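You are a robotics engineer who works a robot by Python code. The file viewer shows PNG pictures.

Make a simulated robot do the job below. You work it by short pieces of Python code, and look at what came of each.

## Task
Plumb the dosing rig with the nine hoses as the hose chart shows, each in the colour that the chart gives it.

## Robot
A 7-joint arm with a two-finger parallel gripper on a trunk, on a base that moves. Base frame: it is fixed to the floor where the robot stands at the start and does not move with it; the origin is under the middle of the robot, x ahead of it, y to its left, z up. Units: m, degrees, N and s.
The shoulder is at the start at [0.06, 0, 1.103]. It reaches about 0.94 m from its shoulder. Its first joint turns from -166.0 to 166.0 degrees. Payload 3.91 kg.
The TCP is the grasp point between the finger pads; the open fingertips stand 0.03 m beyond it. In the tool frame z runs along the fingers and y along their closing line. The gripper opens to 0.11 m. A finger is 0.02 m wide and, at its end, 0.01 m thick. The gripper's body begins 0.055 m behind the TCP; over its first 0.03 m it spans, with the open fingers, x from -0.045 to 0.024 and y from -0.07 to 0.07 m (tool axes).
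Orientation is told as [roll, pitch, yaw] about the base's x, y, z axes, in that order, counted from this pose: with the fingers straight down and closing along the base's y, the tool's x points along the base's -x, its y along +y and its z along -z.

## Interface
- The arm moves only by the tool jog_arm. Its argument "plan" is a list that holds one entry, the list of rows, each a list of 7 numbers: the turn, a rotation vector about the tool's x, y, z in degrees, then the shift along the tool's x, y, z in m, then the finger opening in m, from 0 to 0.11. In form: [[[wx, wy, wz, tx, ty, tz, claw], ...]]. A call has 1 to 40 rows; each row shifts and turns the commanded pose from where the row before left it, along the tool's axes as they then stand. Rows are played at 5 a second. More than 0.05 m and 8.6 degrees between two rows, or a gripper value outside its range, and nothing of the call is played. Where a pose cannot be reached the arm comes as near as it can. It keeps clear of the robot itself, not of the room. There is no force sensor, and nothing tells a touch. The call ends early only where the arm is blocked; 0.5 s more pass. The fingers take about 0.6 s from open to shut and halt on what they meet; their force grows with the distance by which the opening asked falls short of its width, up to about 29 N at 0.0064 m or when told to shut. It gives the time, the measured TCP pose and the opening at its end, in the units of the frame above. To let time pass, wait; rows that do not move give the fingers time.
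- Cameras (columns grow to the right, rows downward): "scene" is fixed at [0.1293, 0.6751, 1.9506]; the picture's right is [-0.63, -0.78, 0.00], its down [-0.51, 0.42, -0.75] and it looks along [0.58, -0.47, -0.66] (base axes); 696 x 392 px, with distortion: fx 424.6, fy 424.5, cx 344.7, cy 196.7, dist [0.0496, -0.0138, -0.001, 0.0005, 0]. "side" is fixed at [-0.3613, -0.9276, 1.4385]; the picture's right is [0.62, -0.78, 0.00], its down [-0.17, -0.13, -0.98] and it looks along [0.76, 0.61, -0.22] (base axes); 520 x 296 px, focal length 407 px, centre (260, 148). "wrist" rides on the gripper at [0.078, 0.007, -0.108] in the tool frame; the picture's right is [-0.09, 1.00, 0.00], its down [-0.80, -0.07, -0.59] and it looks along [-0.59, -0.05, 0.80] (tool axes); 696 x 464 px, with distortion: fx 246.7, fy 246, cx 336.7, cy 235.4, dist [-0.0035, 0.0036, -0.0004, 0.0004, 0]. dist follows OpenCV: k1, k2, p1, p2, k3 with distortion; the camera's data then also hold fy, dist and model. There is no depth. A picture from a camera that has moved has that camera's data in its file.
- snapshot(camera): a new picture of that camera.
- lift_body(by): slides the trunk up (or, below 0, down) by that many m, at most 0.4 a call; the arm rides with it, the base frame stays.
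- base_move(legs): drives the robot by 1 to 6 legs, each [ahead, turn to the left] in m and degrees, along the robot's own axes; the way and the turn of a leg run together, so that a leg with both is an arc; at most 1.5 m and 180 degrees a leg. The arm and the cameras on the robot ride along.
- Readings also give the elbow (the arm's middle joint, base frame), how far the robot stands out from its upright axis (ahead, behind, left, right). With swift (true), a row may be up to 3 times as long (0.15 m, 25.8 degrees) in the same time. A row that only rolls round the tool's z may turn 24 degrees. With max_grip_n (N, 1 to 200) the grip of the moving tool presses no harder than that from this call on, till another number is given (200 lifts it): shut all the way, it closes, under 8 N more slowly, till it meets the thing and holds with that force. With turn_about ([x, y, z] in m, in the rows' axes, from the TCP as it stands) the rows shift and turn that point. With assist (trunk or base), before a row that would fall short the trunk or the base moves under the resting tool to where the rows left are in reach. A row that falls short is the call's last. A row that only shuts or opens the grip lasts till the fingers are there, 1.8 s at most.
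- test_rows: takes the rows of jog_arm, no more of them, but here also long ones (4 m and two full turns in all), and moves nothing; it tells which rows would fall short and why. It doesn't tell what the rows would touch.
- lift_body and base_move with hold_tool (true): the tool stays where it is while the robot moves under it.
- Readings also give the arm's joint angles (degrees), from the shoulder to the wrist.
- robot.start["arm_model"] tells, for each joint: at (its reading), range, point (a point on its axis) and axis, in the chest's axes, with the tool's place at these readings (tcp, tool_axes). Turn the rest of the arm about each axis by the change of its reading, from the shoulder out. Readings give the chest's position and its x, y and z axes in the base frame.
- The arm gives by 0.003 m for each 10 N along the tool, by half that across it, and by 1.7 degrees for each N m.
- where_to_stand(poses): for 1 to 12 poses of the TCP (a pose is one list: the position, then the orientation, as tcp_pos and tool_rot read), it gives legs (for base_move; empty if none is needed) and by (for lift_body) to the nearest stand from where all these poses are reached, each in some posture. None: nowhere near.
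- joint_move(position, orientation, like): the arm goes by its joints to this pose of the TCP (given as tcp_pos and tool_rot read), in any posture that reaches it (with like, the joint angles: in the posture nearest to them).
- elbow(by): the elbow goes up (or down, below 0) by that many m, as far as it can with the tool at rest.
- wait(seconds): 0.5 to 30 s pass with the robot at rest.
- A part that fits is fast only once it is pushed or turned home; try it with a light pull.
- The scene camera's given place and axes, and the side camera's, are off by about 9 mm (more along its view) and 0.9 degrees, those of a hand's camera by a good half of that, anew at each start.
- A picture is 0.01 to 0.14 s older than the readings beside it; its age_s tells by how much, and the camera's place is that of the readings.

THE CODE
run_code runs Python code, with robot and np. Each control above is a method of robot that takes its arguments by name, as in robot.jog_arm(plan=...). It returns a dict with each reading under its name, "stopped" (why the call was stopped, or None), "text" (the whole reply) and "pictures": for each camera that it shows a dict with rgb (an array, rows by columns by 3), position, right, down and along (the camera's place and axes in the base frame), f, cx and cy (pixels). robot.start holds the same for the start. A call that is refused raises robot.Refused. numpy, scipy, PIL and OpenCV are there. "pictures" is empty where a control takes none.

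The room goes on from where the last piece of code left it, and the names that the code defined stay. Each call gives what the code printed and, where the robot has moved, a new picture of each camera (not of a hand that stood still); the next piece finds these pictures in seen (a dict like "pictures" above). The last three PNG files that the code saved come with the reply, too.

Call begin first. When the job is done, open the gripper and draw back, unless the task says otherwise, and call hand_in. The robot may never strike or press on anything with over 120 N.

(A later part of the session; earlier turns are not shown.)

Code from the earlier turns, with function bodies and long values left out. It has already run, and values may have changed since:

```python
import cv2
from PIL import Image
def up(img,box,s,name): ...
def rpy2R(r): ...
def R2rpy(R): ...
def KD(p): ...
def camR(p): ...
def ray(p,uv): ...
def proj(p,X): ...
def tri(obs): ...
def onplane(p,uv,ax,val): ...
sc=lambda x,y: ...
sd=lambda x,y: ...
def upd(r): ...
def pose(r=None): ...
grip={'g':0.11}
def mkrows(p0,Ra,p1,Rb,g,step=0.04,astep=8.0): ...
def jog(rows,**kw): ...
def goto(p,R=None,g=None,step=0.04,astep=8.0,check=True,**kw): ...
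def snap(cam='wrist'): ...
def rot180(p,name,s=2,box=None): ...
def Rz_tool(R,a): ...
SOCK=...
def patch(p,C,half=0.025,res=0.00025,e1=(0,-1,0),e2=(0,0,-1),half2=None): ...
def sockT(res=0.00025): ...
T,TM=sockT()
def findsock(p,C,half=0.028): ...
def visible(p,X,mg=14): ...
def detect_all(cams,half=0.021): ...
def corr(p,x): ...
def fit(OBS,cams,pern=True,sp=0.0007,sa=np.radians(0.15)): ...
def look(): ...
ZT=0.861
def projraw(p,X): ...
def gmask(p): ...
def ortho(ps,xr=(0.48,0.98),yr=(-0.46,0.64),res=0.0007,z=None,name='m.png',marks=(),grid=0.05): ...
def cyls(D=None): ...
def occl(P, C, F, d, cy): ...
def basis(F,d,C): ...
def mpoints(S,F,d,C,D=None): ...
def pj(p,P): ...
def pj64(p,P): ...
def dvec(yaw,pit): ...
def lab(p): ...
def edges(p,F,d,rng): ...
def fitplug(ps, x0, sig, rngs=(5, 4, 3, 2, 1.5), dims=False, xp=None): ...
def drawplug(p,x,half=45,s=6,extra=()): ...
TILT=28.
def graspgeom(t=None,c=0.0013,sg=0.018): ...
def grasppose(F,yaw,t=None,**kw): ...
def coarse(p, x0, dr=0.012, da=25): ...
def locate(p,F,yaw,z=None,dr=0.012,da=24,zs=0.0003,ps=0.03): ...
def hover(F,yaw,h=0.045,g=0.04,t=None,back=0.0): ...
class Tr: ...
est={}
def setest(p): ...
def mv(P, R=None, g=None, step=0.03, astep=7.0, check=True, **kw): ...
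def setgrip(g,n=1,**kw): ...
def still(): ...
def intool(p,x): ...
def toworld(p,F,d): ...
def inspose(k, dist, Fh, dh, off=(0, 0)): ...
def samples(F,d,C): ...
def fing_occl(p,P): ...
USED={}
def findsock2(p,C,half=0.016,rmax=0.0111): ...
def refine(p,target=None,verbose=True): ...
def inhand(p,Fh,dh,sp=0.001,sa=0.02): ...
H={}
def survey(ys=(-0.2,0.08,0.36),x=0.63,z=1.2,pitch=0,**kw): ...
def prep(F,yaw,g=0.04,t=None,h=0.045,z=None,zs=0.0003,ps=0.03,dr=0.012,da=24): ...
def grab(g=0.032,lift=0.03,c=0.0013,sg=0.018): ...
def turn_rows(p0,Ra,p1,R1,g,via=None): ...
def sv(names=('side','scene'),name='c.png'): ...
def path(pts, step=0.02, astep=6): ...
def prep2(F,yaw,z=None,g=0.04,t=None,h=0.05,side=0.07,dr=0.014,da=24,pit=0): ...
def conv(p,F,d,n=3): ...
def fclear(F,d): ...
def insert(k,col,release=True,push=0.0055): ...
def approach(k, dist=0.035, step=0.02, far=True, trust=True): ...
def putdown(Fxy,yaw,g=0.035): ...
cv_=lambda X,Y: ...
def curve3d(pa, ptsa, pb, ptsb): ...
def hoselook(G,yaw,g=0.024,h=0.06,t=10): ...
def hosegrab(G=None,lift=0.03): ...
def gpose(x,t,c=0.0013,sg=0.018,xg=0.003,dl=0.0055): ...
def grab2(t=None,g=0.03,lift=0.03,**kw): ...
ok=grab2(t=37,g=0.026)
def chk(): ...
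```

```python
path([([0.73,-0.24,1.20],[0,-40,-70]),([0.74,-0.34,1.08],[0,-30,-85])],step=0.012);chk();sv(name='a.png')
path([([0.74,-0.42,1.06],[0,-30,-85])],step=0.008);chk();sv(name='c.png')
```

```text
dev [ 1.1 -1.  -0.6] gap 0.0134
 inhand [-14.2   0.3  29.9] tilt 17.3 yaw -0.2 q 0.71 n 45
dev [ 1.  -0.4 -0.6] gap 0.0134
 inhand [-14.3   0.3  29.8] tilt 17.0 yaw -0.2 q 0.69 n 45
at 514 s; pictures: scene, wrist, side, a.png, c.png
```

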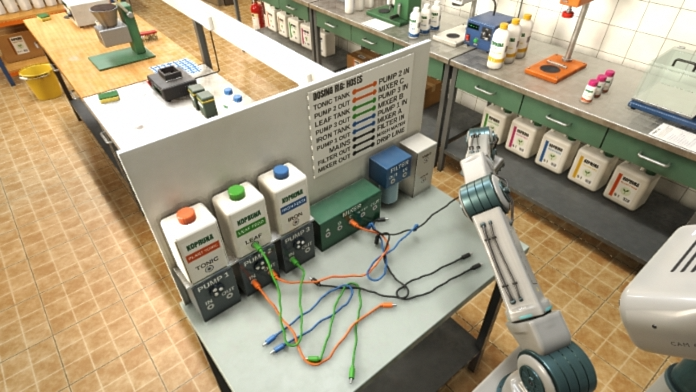

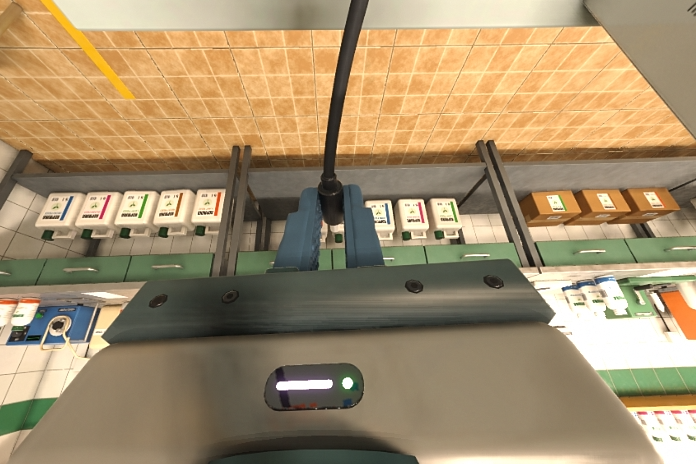

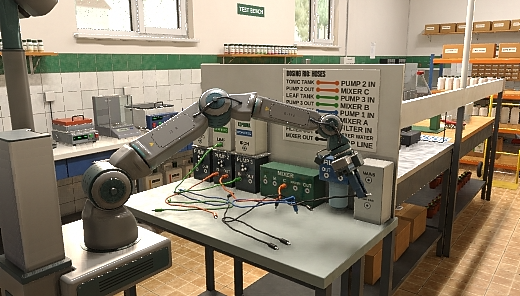

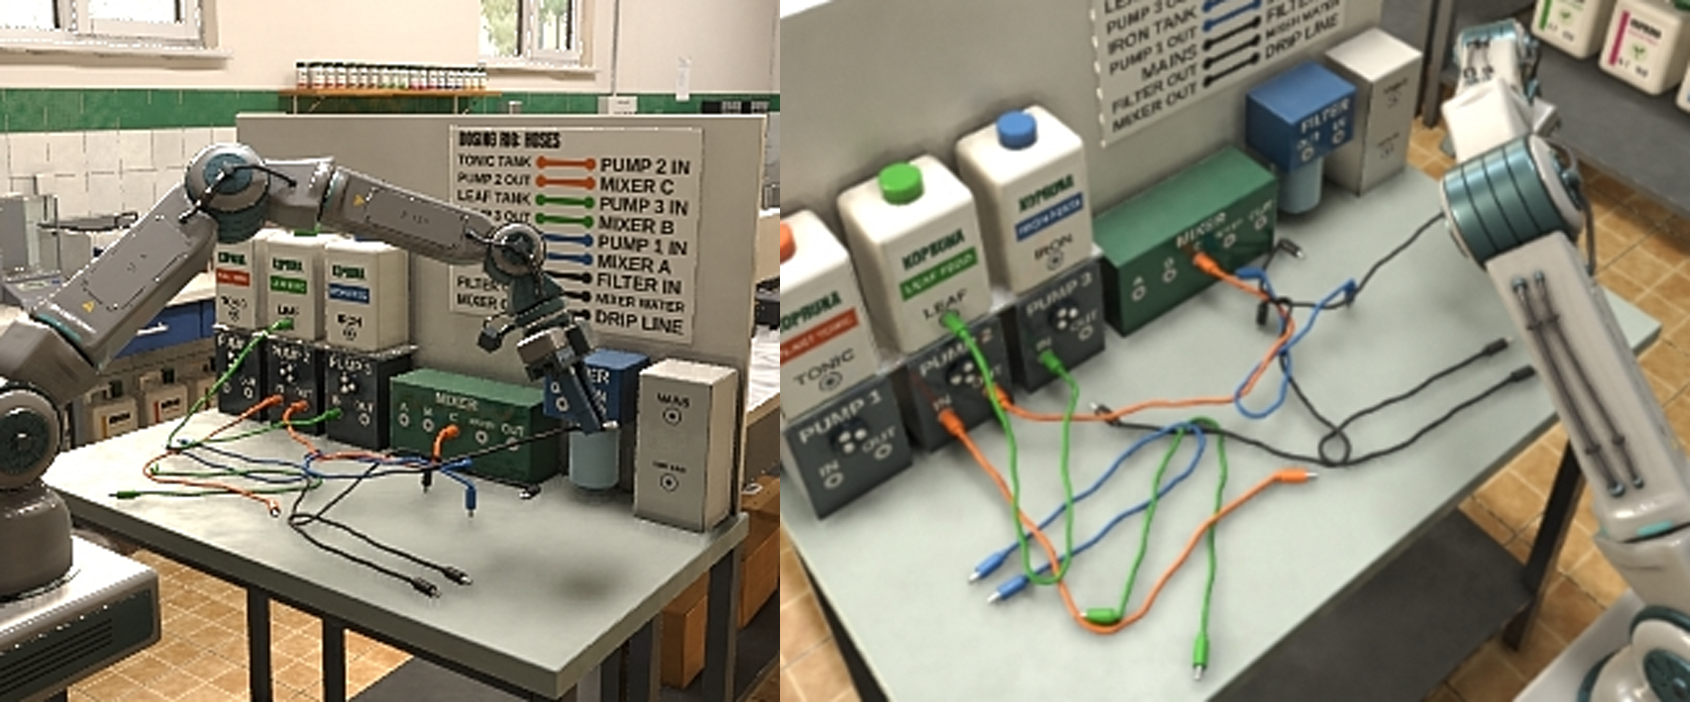

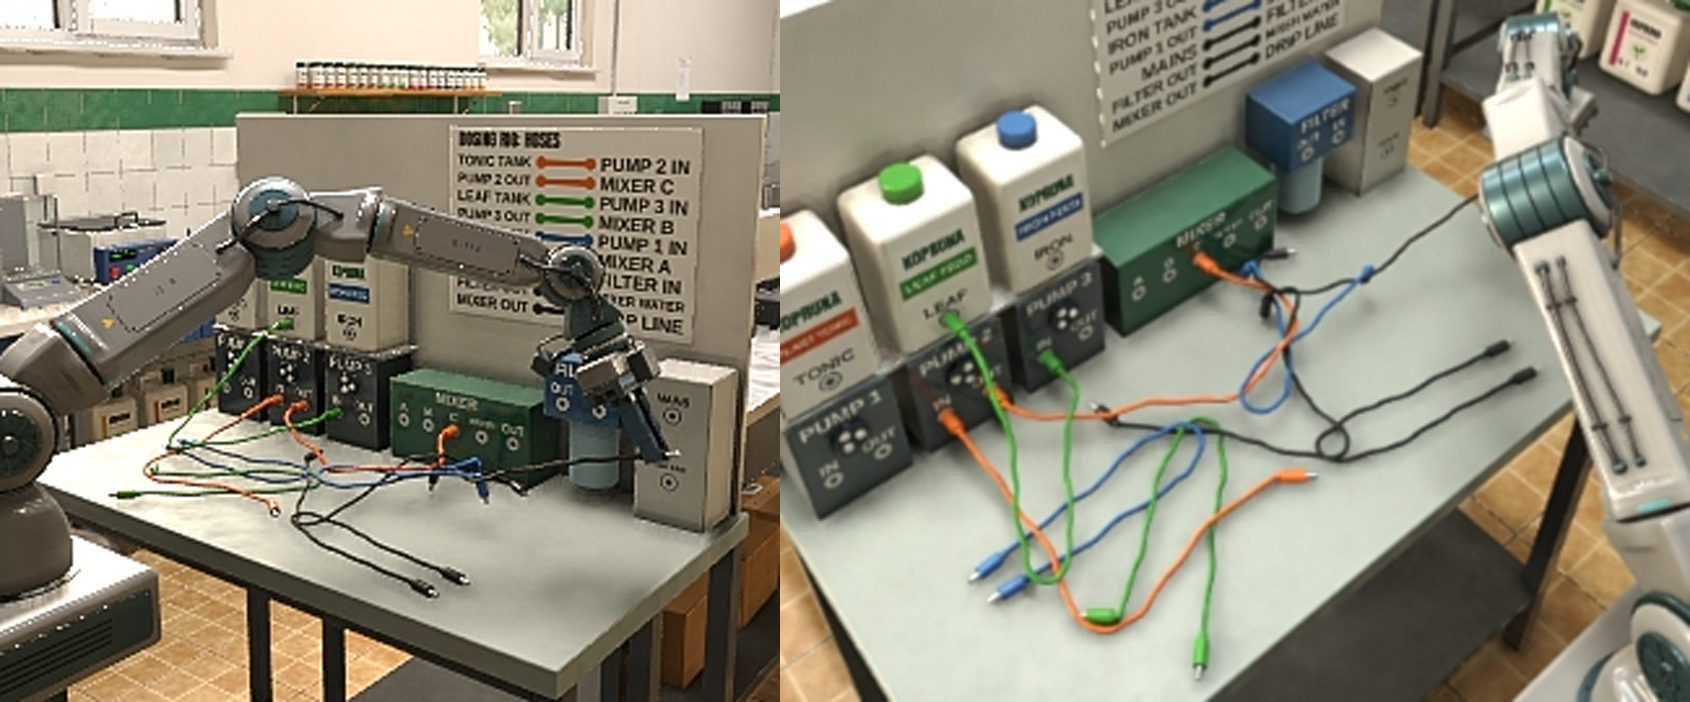

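```python
path([([0.72,-0.49,1.08],[0,-35,-85])],step=0.008);chk();sv(name='a.png')
path([([0.70,-0.55,1.11],[0,-40,-85])],step=0.008);chk();sv(name='c.png')
```

```text
dev [-0.1 -1.9  0.7] gap 0.0134
 inhand [-14.1   0.6  29.5] tilt 16.9 yaw 0.4 q 0.80 n 46
dev [ 0.5 -0.9  0.3] gap 0.0134
 inhand [-14.    0.6  29.4] tilt 17.6 yaw 0.5 q 0.70 n 46
at 521 s; pictures: scene, wrist, side, a.png, c.png
```

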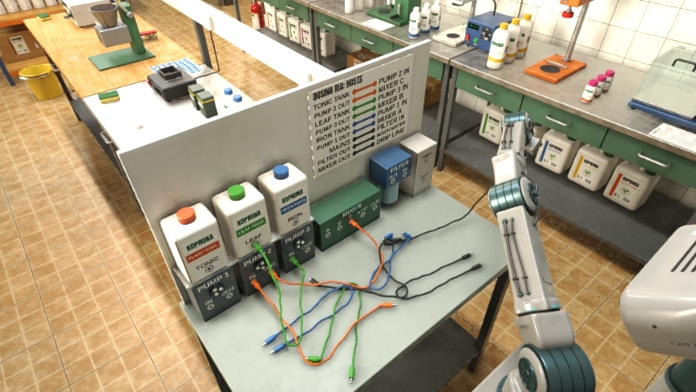

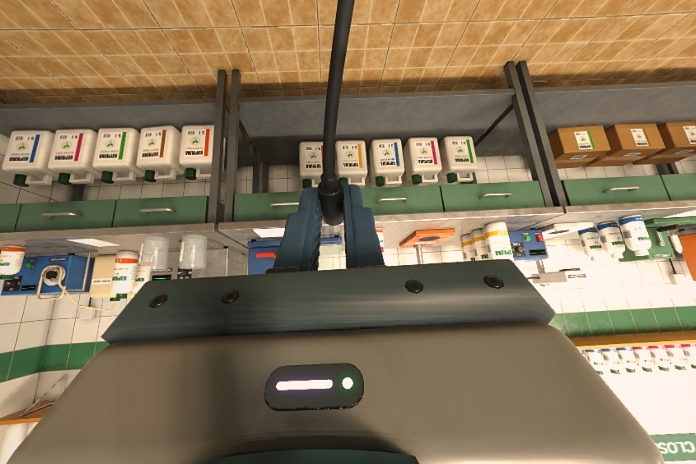

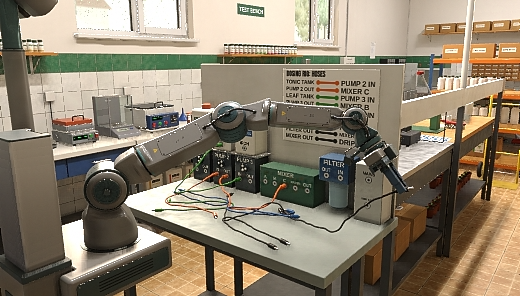

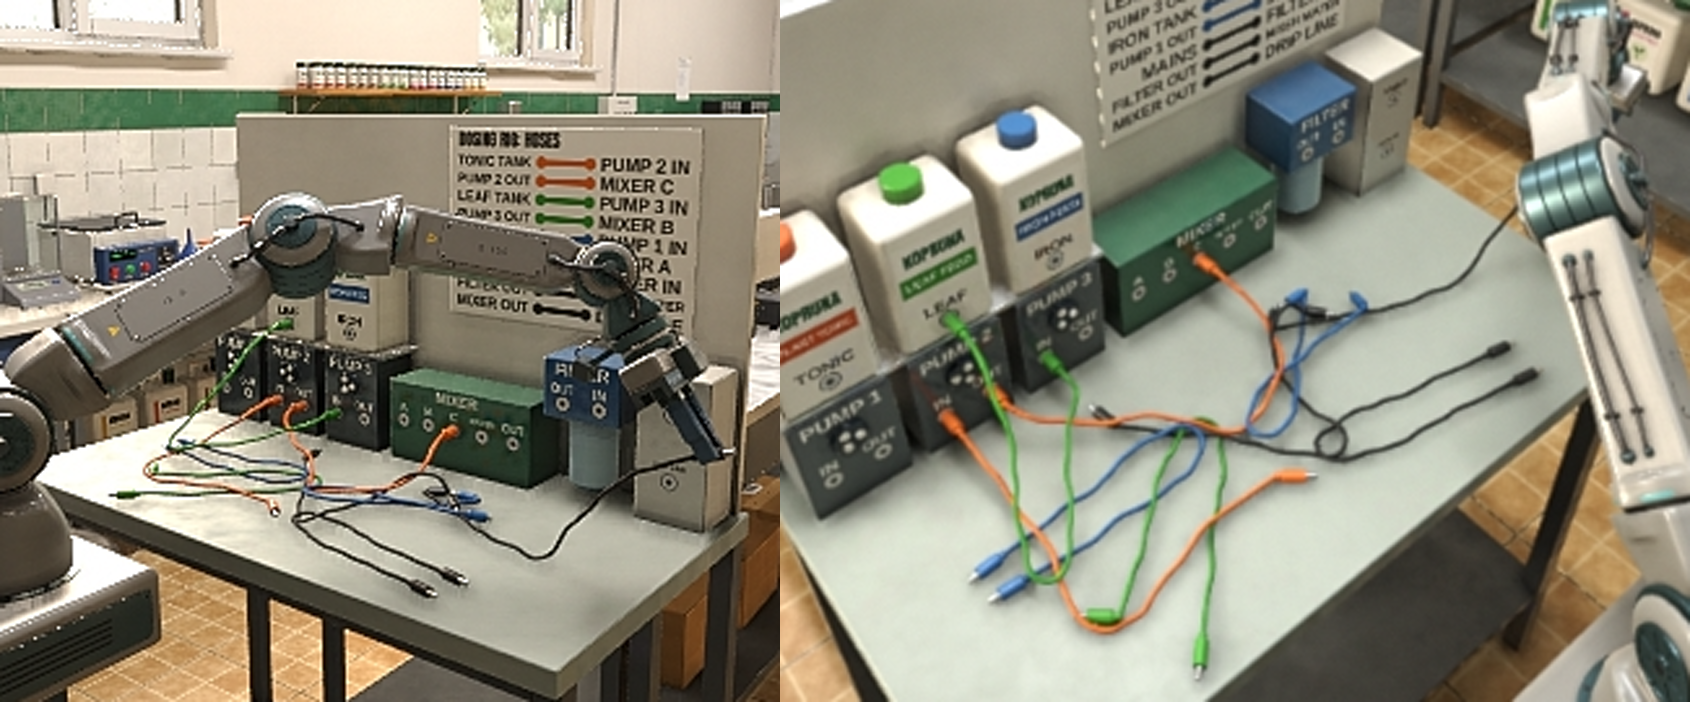

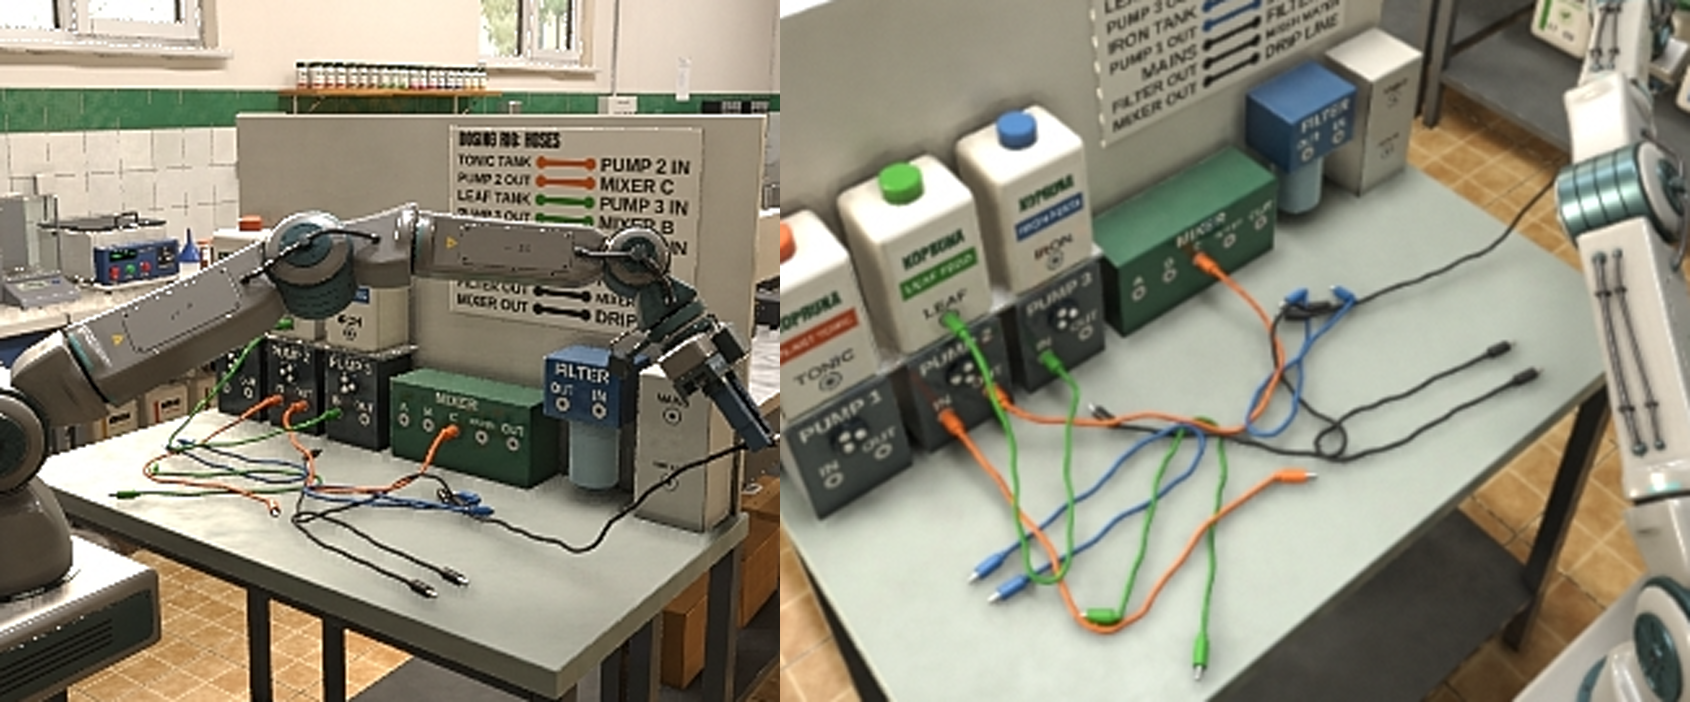

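```python
path([([0.66,-0.52,1.24],[0,-45,-85]),([0.62,-0.50,1.33],[0,-50,-80])],step=0.01);chk();sv(name='a.png')
```

```text
dev [-0.1 -0.6  0.9] gap 0.0134
 inhand [-14.1   0.4  29.4] tilt 16.9 yaw 0.0 q 0.89 n 46
at 528 s; pictures: scene, wrist, side, a.png
```

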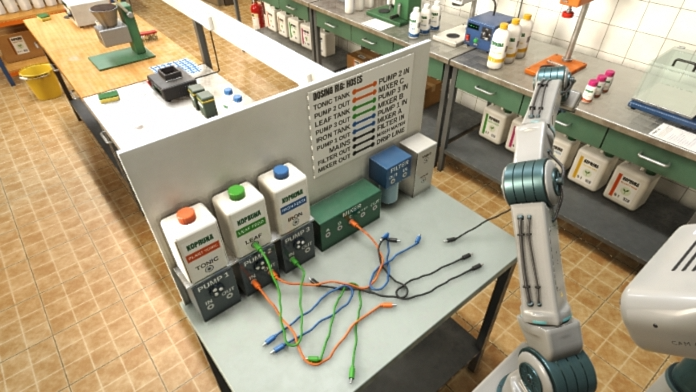

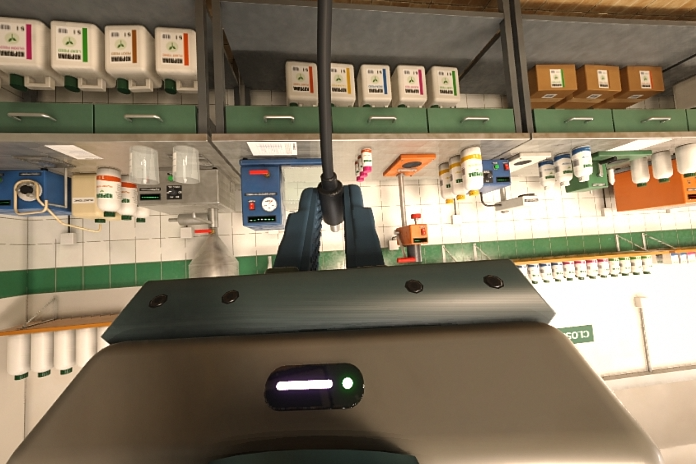

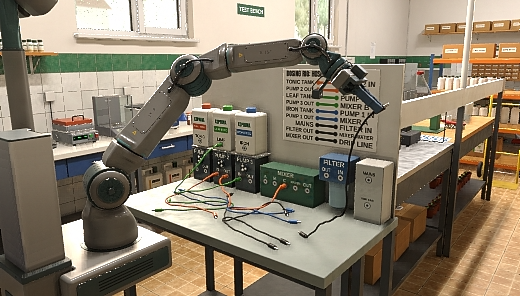

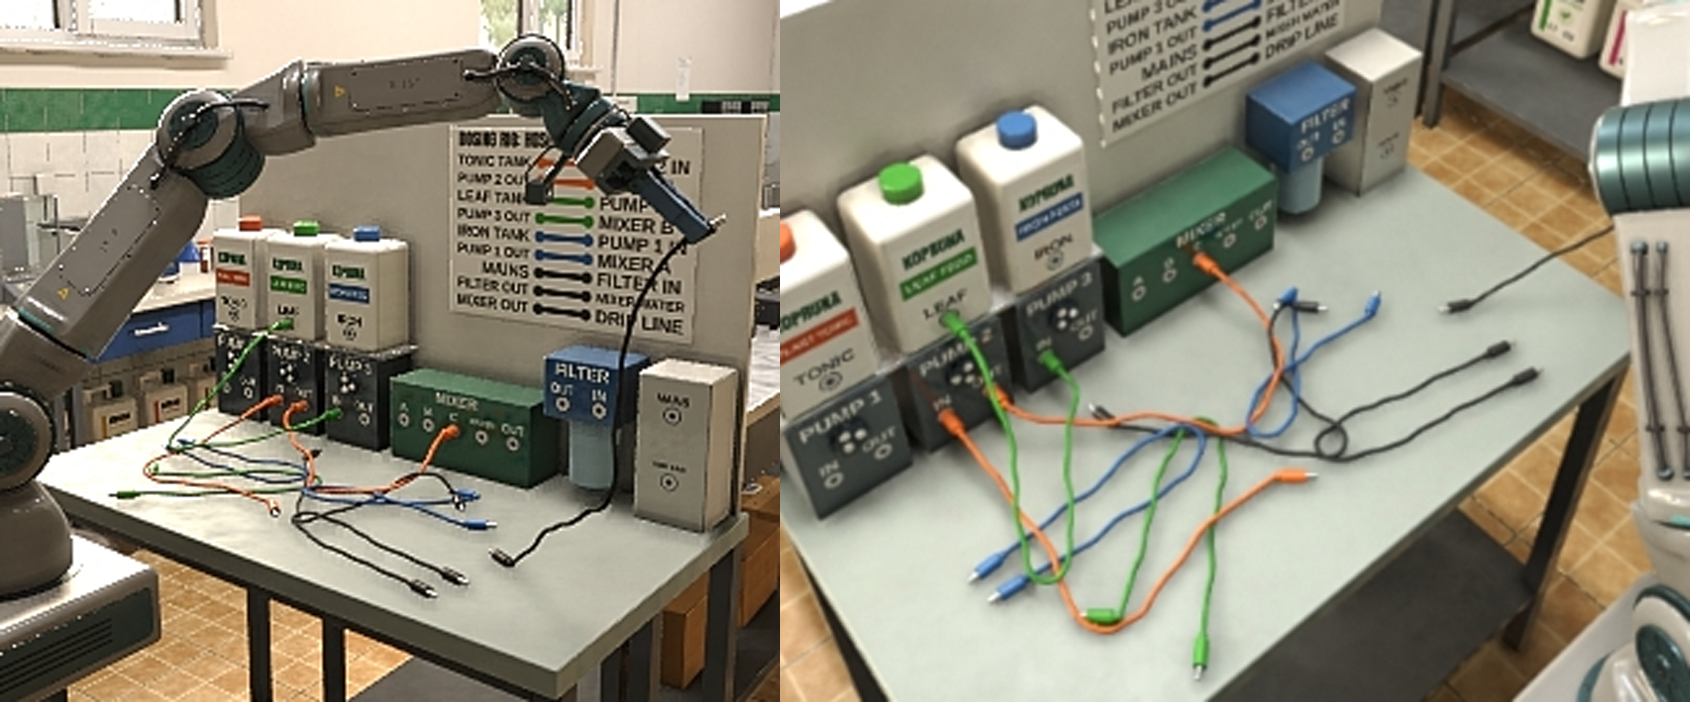

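```python
r=upd(robot.base_move(legs=[[0.075,0]]));print(r['text']);setest(still())
for k,(F,d) in (('drip',(H['F'],H['d'])),('drip',graspgeom()[:2]),('mains',graspgeom()[:2]),('p1in',graspgeom()[:2]),('tonic',graspgeom()[:2])):
    P,R=inspose(k,-0.008,F,d);print(k,robot.where_to_stand(poses=[[*map(float,P),*map(float,R2rpy(R))]])['text'])
```

```text
t: 529.0
tcp_pos: [0.6961, -0.4999, 1.3298]
tool_rot: [-0.4, -49.9, -79.6]
finger_gap: 0.0134
joint angles: [21.7, 36.9, -52.6, 58.9, 12.7, 47.9, 20.5]
elbow: [0.5059, -0.042, 1.3932]
trunk travel left (down, up): [-0.549, 0.061]
robot x, y, heading: [0.2283, 0.077, -0.1]
stands out: [0.519, 0.25, 0.258, 0.61]
chest position: [0.2273, 0.0777, 1.1033]
chest axes: [[1.0, 0.0007, -0.0004], [-0.0007, 1.0, 0.0001], [0.0004, -0.0001, 1.0]]
drip legs: [[0.0, -90.0], [0.375, 0.0], [0.0, 90.0]]
by: 0.0
drip legs: [[0.0, -90.0], [0.225, 0.0], [0.0, 90.0]]
by: 0.0
mains legs: [[0.0, -90.0], [0.3, 0.0], [0.0, 90.0]]
by: 0.0
p1in legs: [[0.0, -90.0], [-0.225, 0.0], [0.0, 90.0]]
by: 0.0
tonic legs: [[0.0, -90.0], [-0.3, 0.0], [0.0, 90.0]]
by: 0.0
at 530 s; pictures: scene, wrist, side
```

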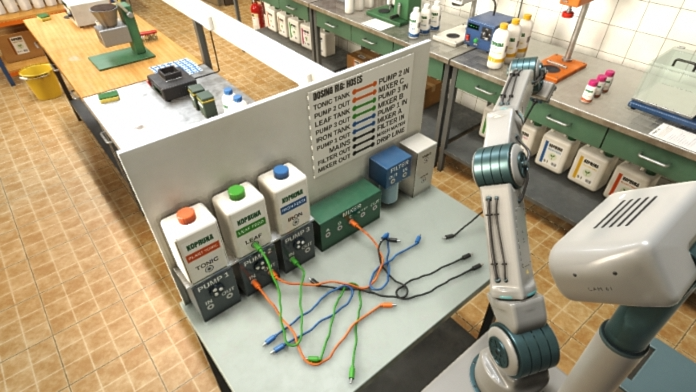

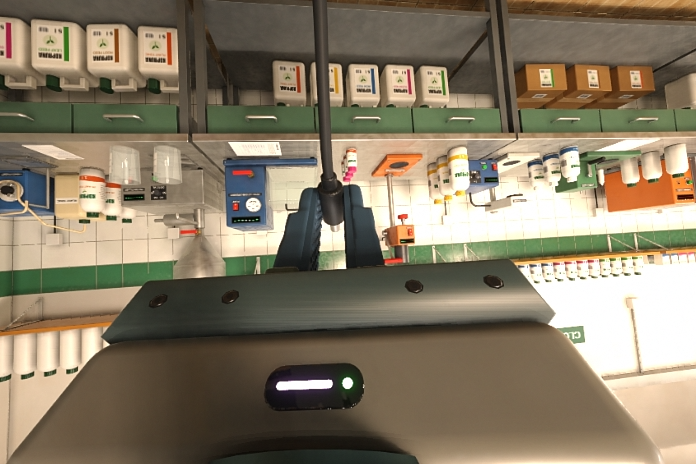

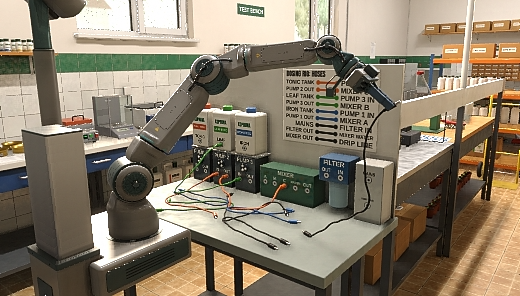

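```python
def tr(pts):
    rows=[];P0,Ra=est['P'],est['R']
    for P,o in pts:
        R=np.array(o,float);R=rpy2R(R) if R.shape==(3,) else R
        rows+=mkrows(P0,Ra,np.array(P,float),R,grip['g'],0.1,15);P0,Ra=np.array(P,float),R
    return robot.test_rows(plan=[rows])['text']
for k,(F,d) in (('drip',(H['F'],H['d'])),('drip',graspgeom()[:2]),('mains',graspgeom()[:2]),('p1in',graspgeom()[:2]),('tonic',graspgeom()[:2])):
    P,R=inspose(k,-0.008,F,d);print(k,tr([([0.75,-0.3,1.15],[0,-28,0]),(P-[0.06,0,0],R),(P,R)]))
```

```text
drip every row is in reach
drip every row is in reach
mains every row is in reach
p1in every row is in reach
tonic every row is in reach
at 533 s; pictures: scene, wrist, side
```

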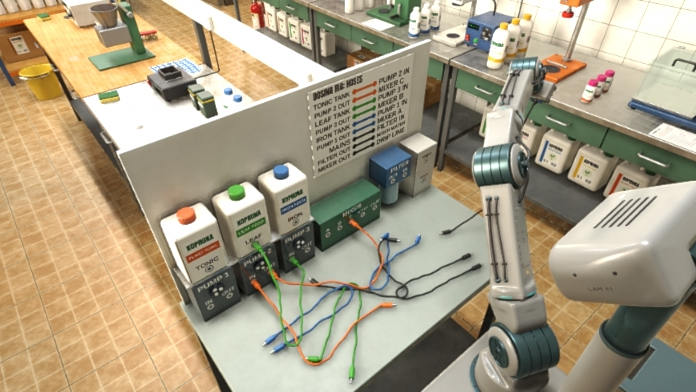

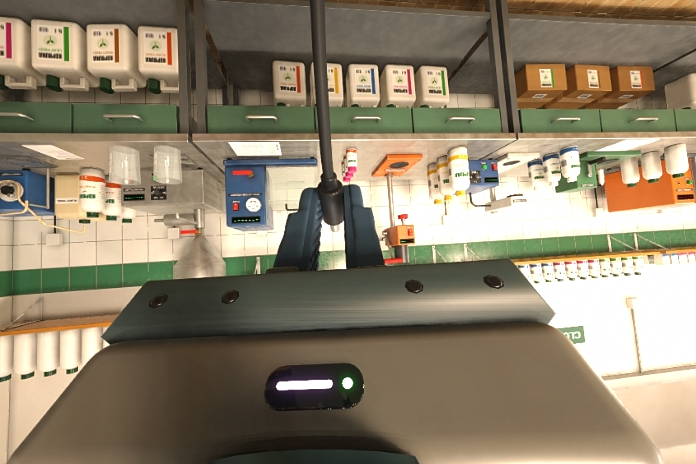

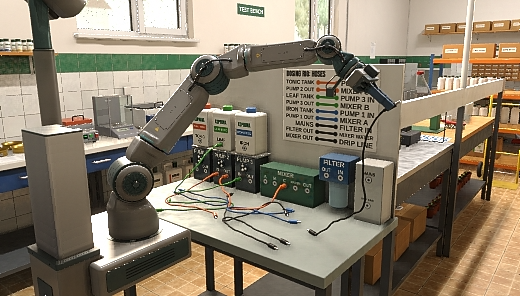

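```python
path([([0.72,-0.40,1.26],[0,-40,-50]),([0.78,-0.32,1.12],[0,-25,-10]),([0.84,-0.30,0.99],[0,-18,0])],step=0.015);sv(name='c.png')
```

```text
at 543 s; pictures: scene, wrist, side, c.png
```

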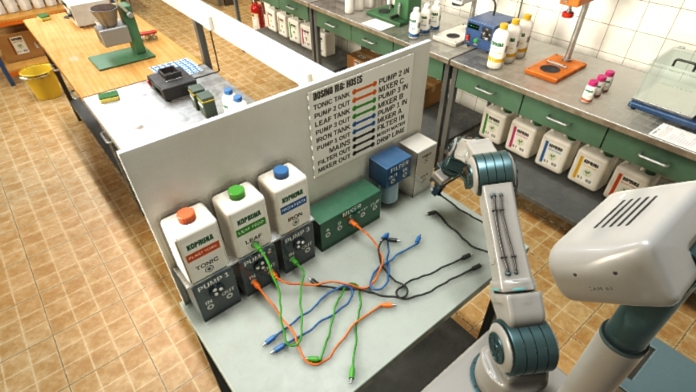

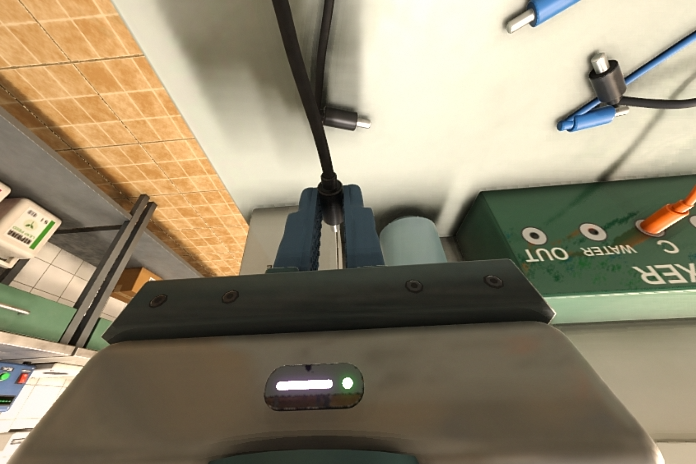

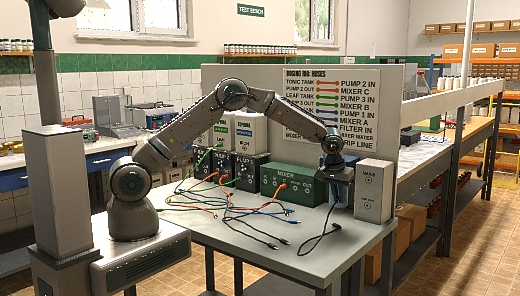

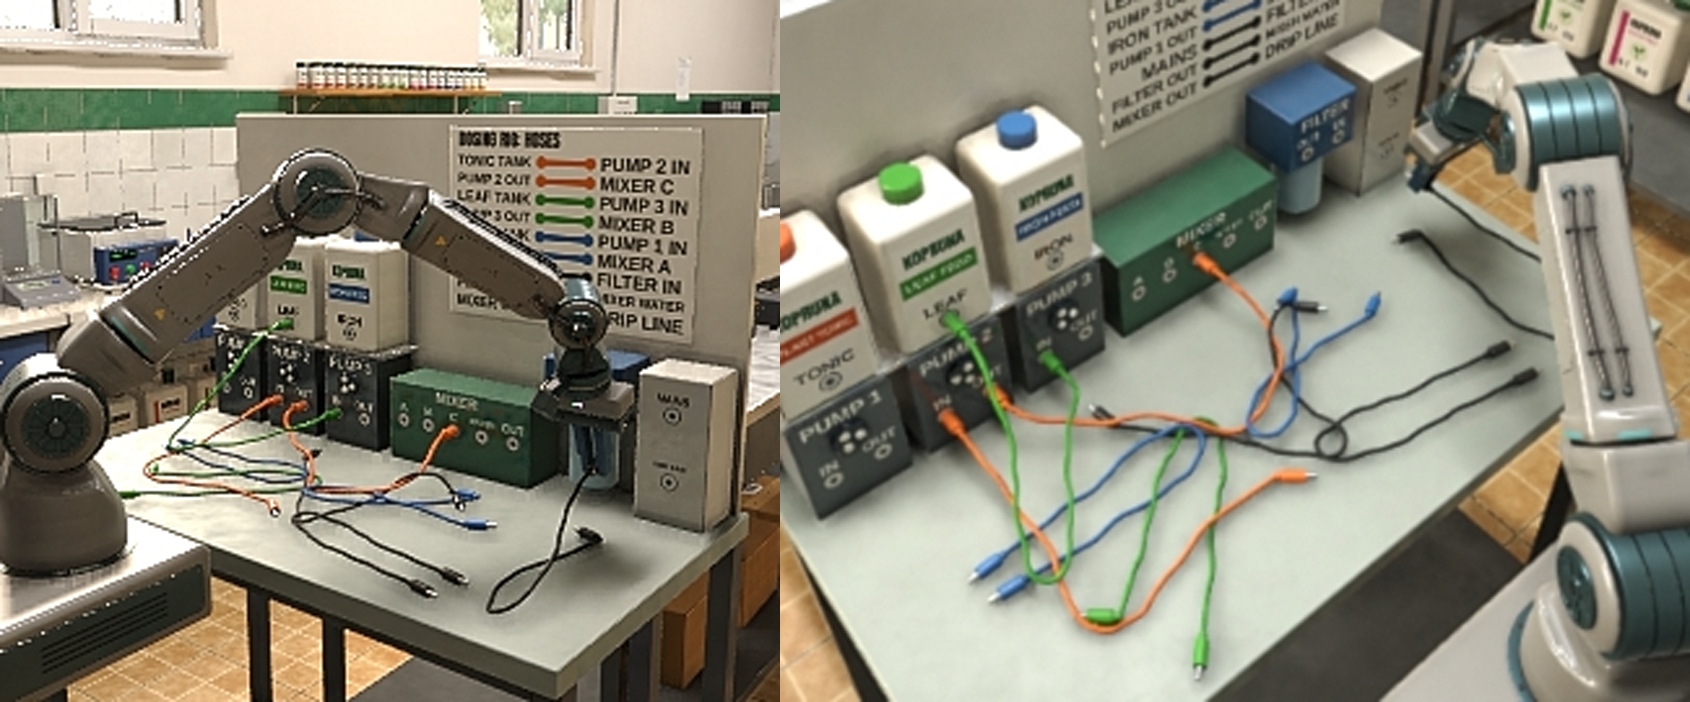

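```python
putdown([0.885,-0.362],0)
q=prep([0.885,-0.362],0,ps=0.1)
if q>0.6 and abs(np.degrees(H['x'][4]))<5 and grab():
    approach('drip');sv(name='c.png')
```

```text
plug [ 0.8872 -0.3626  0.8683] [0.8602 0.6623] q 0.92 n 58 [41.7, 56.2, -2.3, 68.0, 33.4, 39.5, -65.8]
 before closing [-12.2  -0.5  34.9] [-0.8875  0.0037  0.4609] q 0.92
 inhand [-12.4   0.3  34.5] tilt 27.1 yaw 0.2 q 0.61 n 42
 gap 0.0134 0.0134
 conv [-11.5   0.5  33.2] tilt 28.6 yaw 0.4 q 0.58 n 42 clear 2.8
 refine [-0.1 -1.5  1.5] [-0.02 -0.07 -0.  ] [('fout', 0.01), ('drip', 0.06)]
 conv [-12.5   0.5  34.5] tilt 27.9 yaw 0.5 q 0.62 n 42 clear 4.3
 use [-12.4   0.4  34.4] F0 [-12.2   0.2  34.9]
at 557 s; pictures: scene, wrist, side, a.png, b.png, c.png
```

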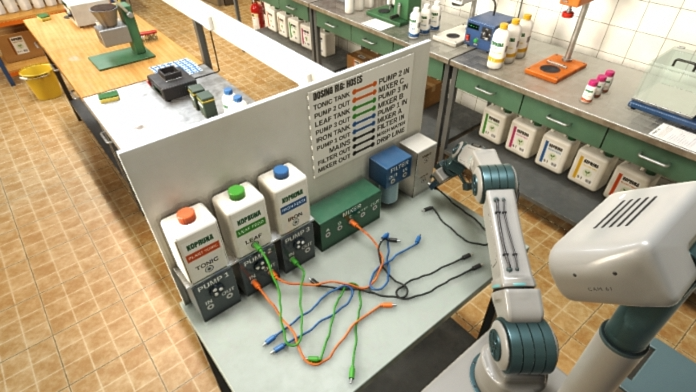

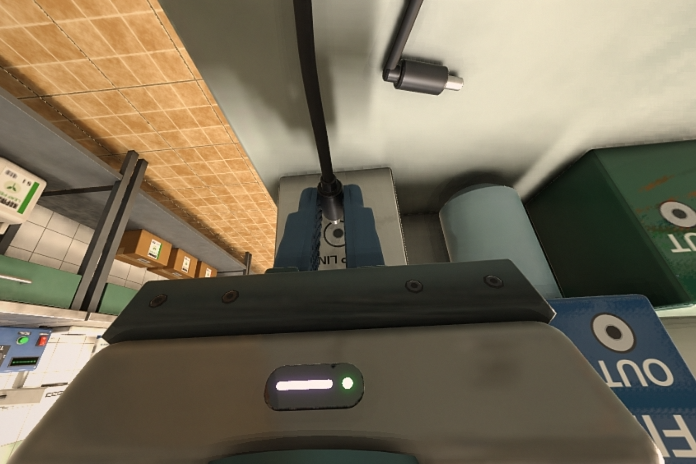

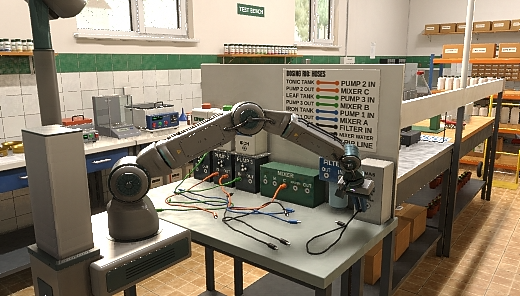

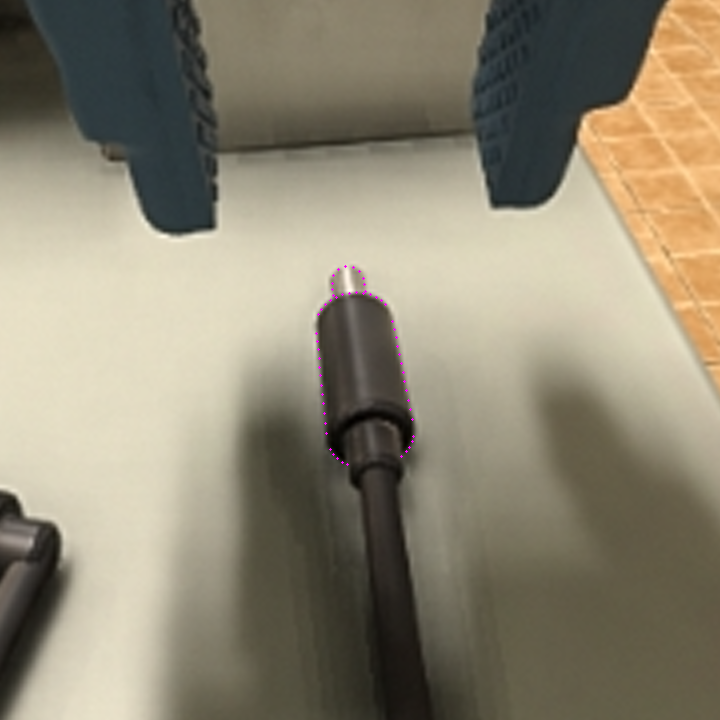

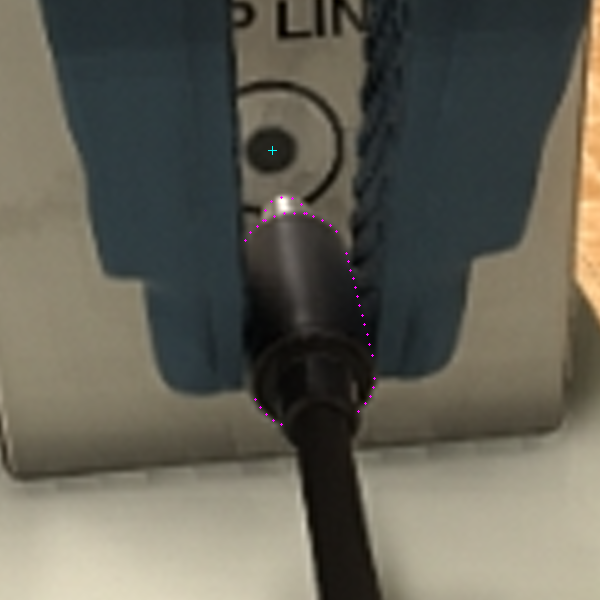

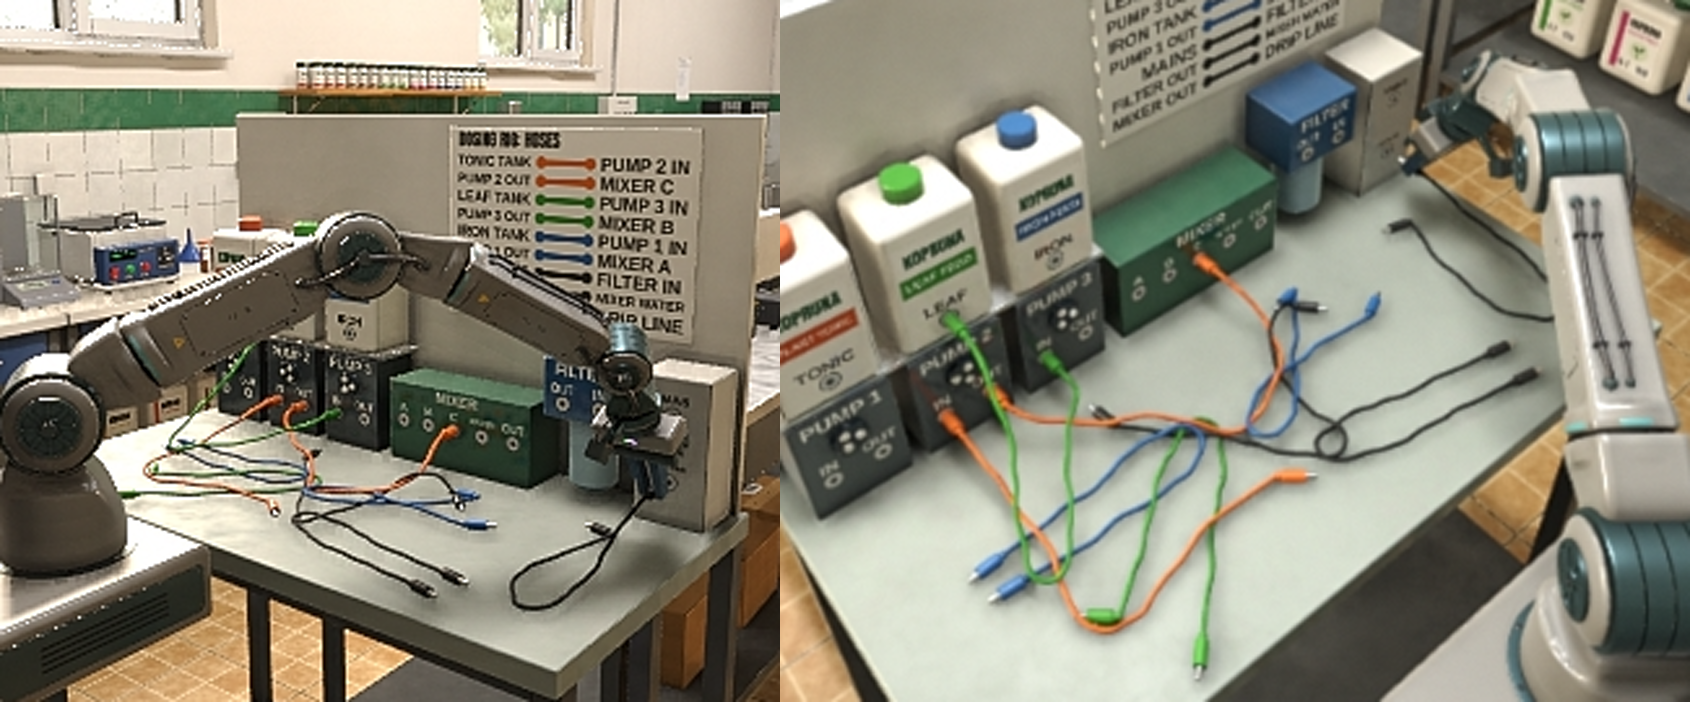

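```python
_fs2=findsock2
def findsock2(p,C,half=0.016,rmax=0.0111):
    if rmax>0.01: return _fs2(p,C,half,rmax)
    gg=np.arange(-46,47)*0.00025;U,V=np.meshgrid(gg,gg)
    X=np.array(C)+np.stack([0*U,-U,-V],-1).reshape(-1,3)
    occ=fing_occl(p,X)
    if H.get('F') is not None:
        xw=toworld(p,H['F'],H['d']);Vv=p['position']-X;Vv/=np.linalg.norm(Vv,axis=1)[:,None]
        Q=X[:,None,:]+Vv[:,None,:]*np.arange(0,0.11,0.0015)[None,:,None]-xw[:3];d=dvec(xw[3],xw[4]);s=Q@d;r=np.sqrt(np.maximum((Q**2).sum(-1)-s*s,0))
        for s0,s1,rr in cyls()[:2]: occ|=((s>s0)&(s<s1+0.0005)&(r<rr+0.0003)).any(1)
    occ=cv2.dilate(occ.reshape(U.shape).astype(np.uint8),np.ones((15,15),np.uint8))
    M=((np.hypot(U,V)<0.0111)&(occ==0)).astype(np.float32)
    if M.sum()<500 or (M*(np.hypot(U,V)<0.004)).sum()<60: return None,0
    g=patch(p,C,0.0145).astype(np.float32).mean(2)
    m=cv2.matchTemplate(g,T,cv2.TM_CCOEFF_NORMED,mask=M);m[~np.isfinite(m)]=0
    j,i=np.unravel_index(np.argmax(m),m.shape);s_=m[j,i]
    if not(0<i<m.shape[1]-1 and 0<j<m.shape[0]-1): return None,0
    di=0.5*(m[j,i-1]-m[j,i+1])/(m[j,i-1]-2*m[j,i]+m[j,i+1]);dj=0.5*(m[j-1,i]-m[j+1,i])/(m[j-1,i]-2*m[j,i]+m[j+1,i])
    c=(m.shape[0]-1)/2
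    return np.array(C)+np.array([0,-(i+di-c),-(j+dj-c)])*0.00025,s_+0.08
P,R=inspose('drip',0.021,H['F1'],H['d1']);mv(P,R,step=0.01);p=still();q=refine(p,'drip');setest(q)
Image.fromarray(drawplug(q,toworld(q,H['F1'],H['d1']),45,6,[SOCK['drip']])).save('a.png');print((toworld(q,H['F1'],H['d1'])[:3]-SOCK['drip'])*1000)
```

```text
refine [-0.7 -1.4 -1.2] [ 0.1   0.06 -0.08] [('fout', 0.02), ('drip', 0.06)]
[-21.5069   0.3078  -0.1565]
at 559 s; pictures: scene, wrist, side, a.png
```

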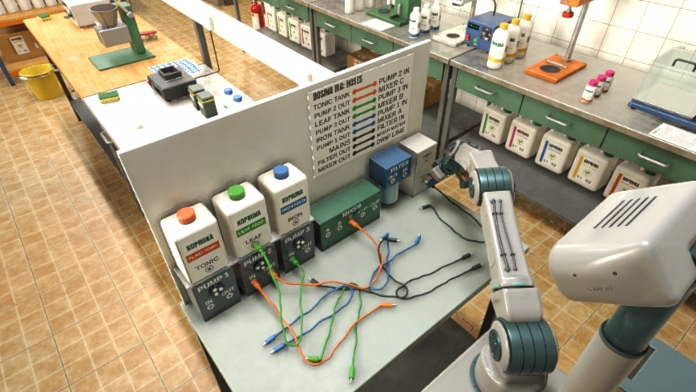

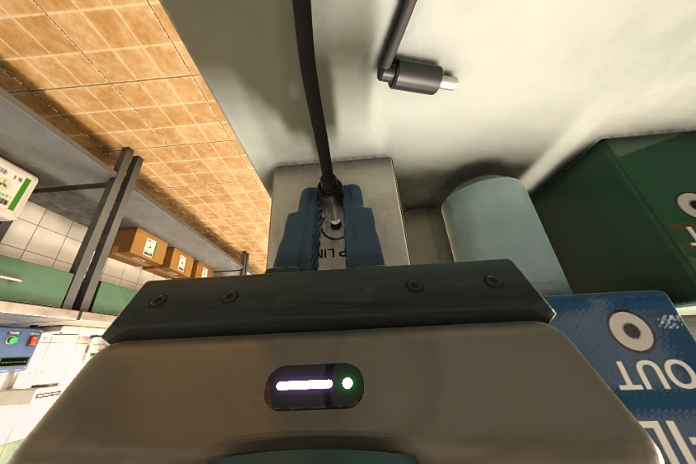

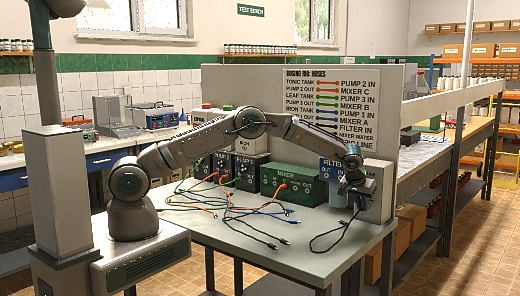

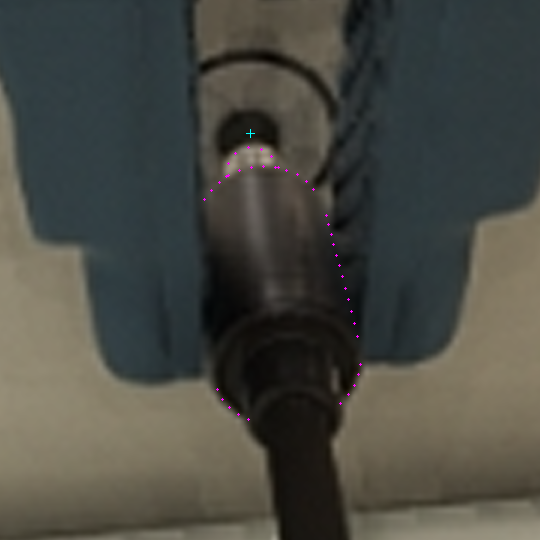

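```python
if insert('drip','black'): SV=survey(x=0.66)
```

```text
refine [-1.2 -0.4 -0. ] [0.12 0.   0.01] [('fout', 0.02), ('drip', 0.04)]
 inhand [-12.4   0.4  34.2] tilt 27.3 yaw 0.4 q 0.57 n 42
  cmd 6.0 face [-7.3  0.7 -0.4] [ 0.5 -0.9] q 0.35 [ 0.2 -0.  -0.2]
no sockets seen
  cmd -5.5 face [ 3.1  1.  -1. ] [0.4 0. ] q 0.44 [-0.  -0.2 -0.3]
no sockets seen
  cmd 2.2 face [ 1.7  0.7 -1.1] [0.2 0.8] q 0.41 [-0.  -0.2 -0.3]
insert drip False
at 566 s; pictures: scene, wrist, side, c.png
```

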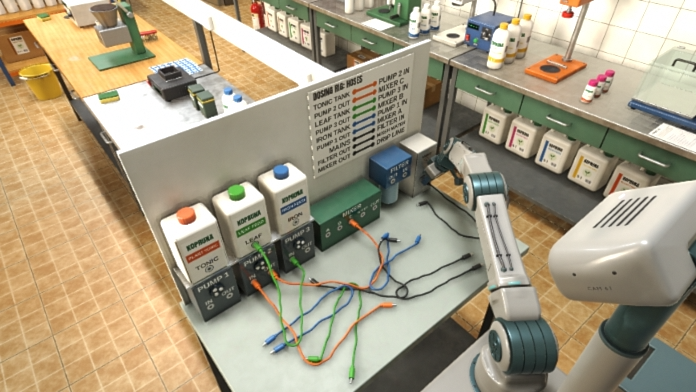

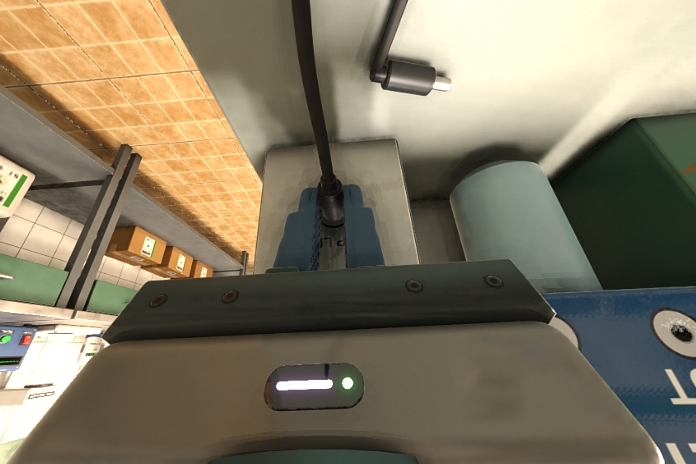

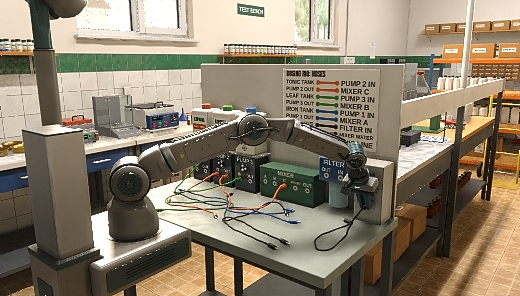

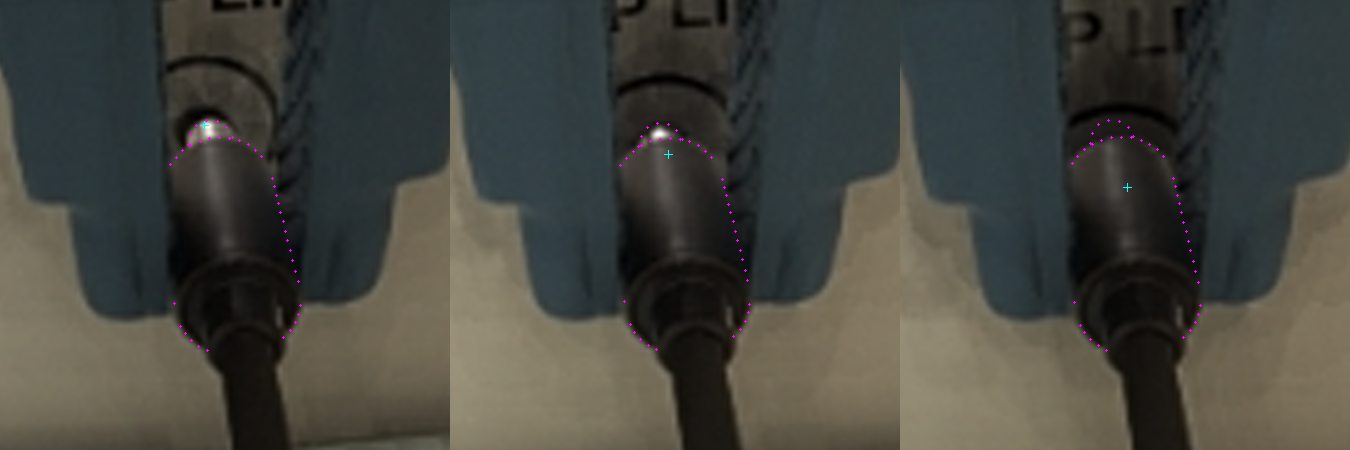

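```python
def pulltest(k):
    ps=[]
    for dist in (-0.0055,0.0022):
        P,R=inspose(k,dist,H['F'],H['d']);mv(P,R,step=0.003);ps.append(still())
    P,R=inspose(k,-0.0005,H['F'],H['d']);mv(P,R)
    A,B=[cv2.resize(p['rgb'][218:256,324:345].astype(np.float32).mean(2),None,fx=4,fy=4,interpolation=cv2.INTER_CUBIC) for p in ps]
    m=cv2.matchTemplate(A,B[24:-24,8:-8],cv2.TM_CCOEFF_NORMED);j,i=np.unravel_index(m.argmax(),m.shape)
    print('label shift px',(j-24)/4,(i-8)/4,m.max(),'(1 mm of depth is about 0.8 px)')
    return ps
def release(k,col):
    setgrip(0.03);mv(est['P']+[-0.025,0,0.04],step=0.015)
    p=still();q=refine(p);x,qq,n=fitplug([q],np.r_[SOCK[k],0.005,0],[.002,.0005,.0002,.05,.03],rngs=(4,3,2,1.5))
    print('  released: face',np.round((x[:3]-SOCK[k])*1000,1),np.round(np.degrees(x[3:]),1),'q %.2f'%qq)
    Image.fromarray(drawplug(q,x,45,6,[SOCK[k]])).save('c.png');USED[k]=col
ps=pulltest('drip');release('drip','black');SV=survey(x=0.66)
```

```text
label shift px -0.25 0.0 0.96510357 (1 mm of depth is about 0.8 px)
 refine [-0.1 -0.4  1.4] [0.06 0.02 0.06] [('MO', 0.05), ('fout', 0.07)]
  released: face [ 0.6  0.6 -0. ] [0.2 0.4] q 0.58
pose err [ 0.0024 -0.0001 -0.0018] 0.1
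at 580 s; pictures: scene, wrist, side, c.png, m.png
```

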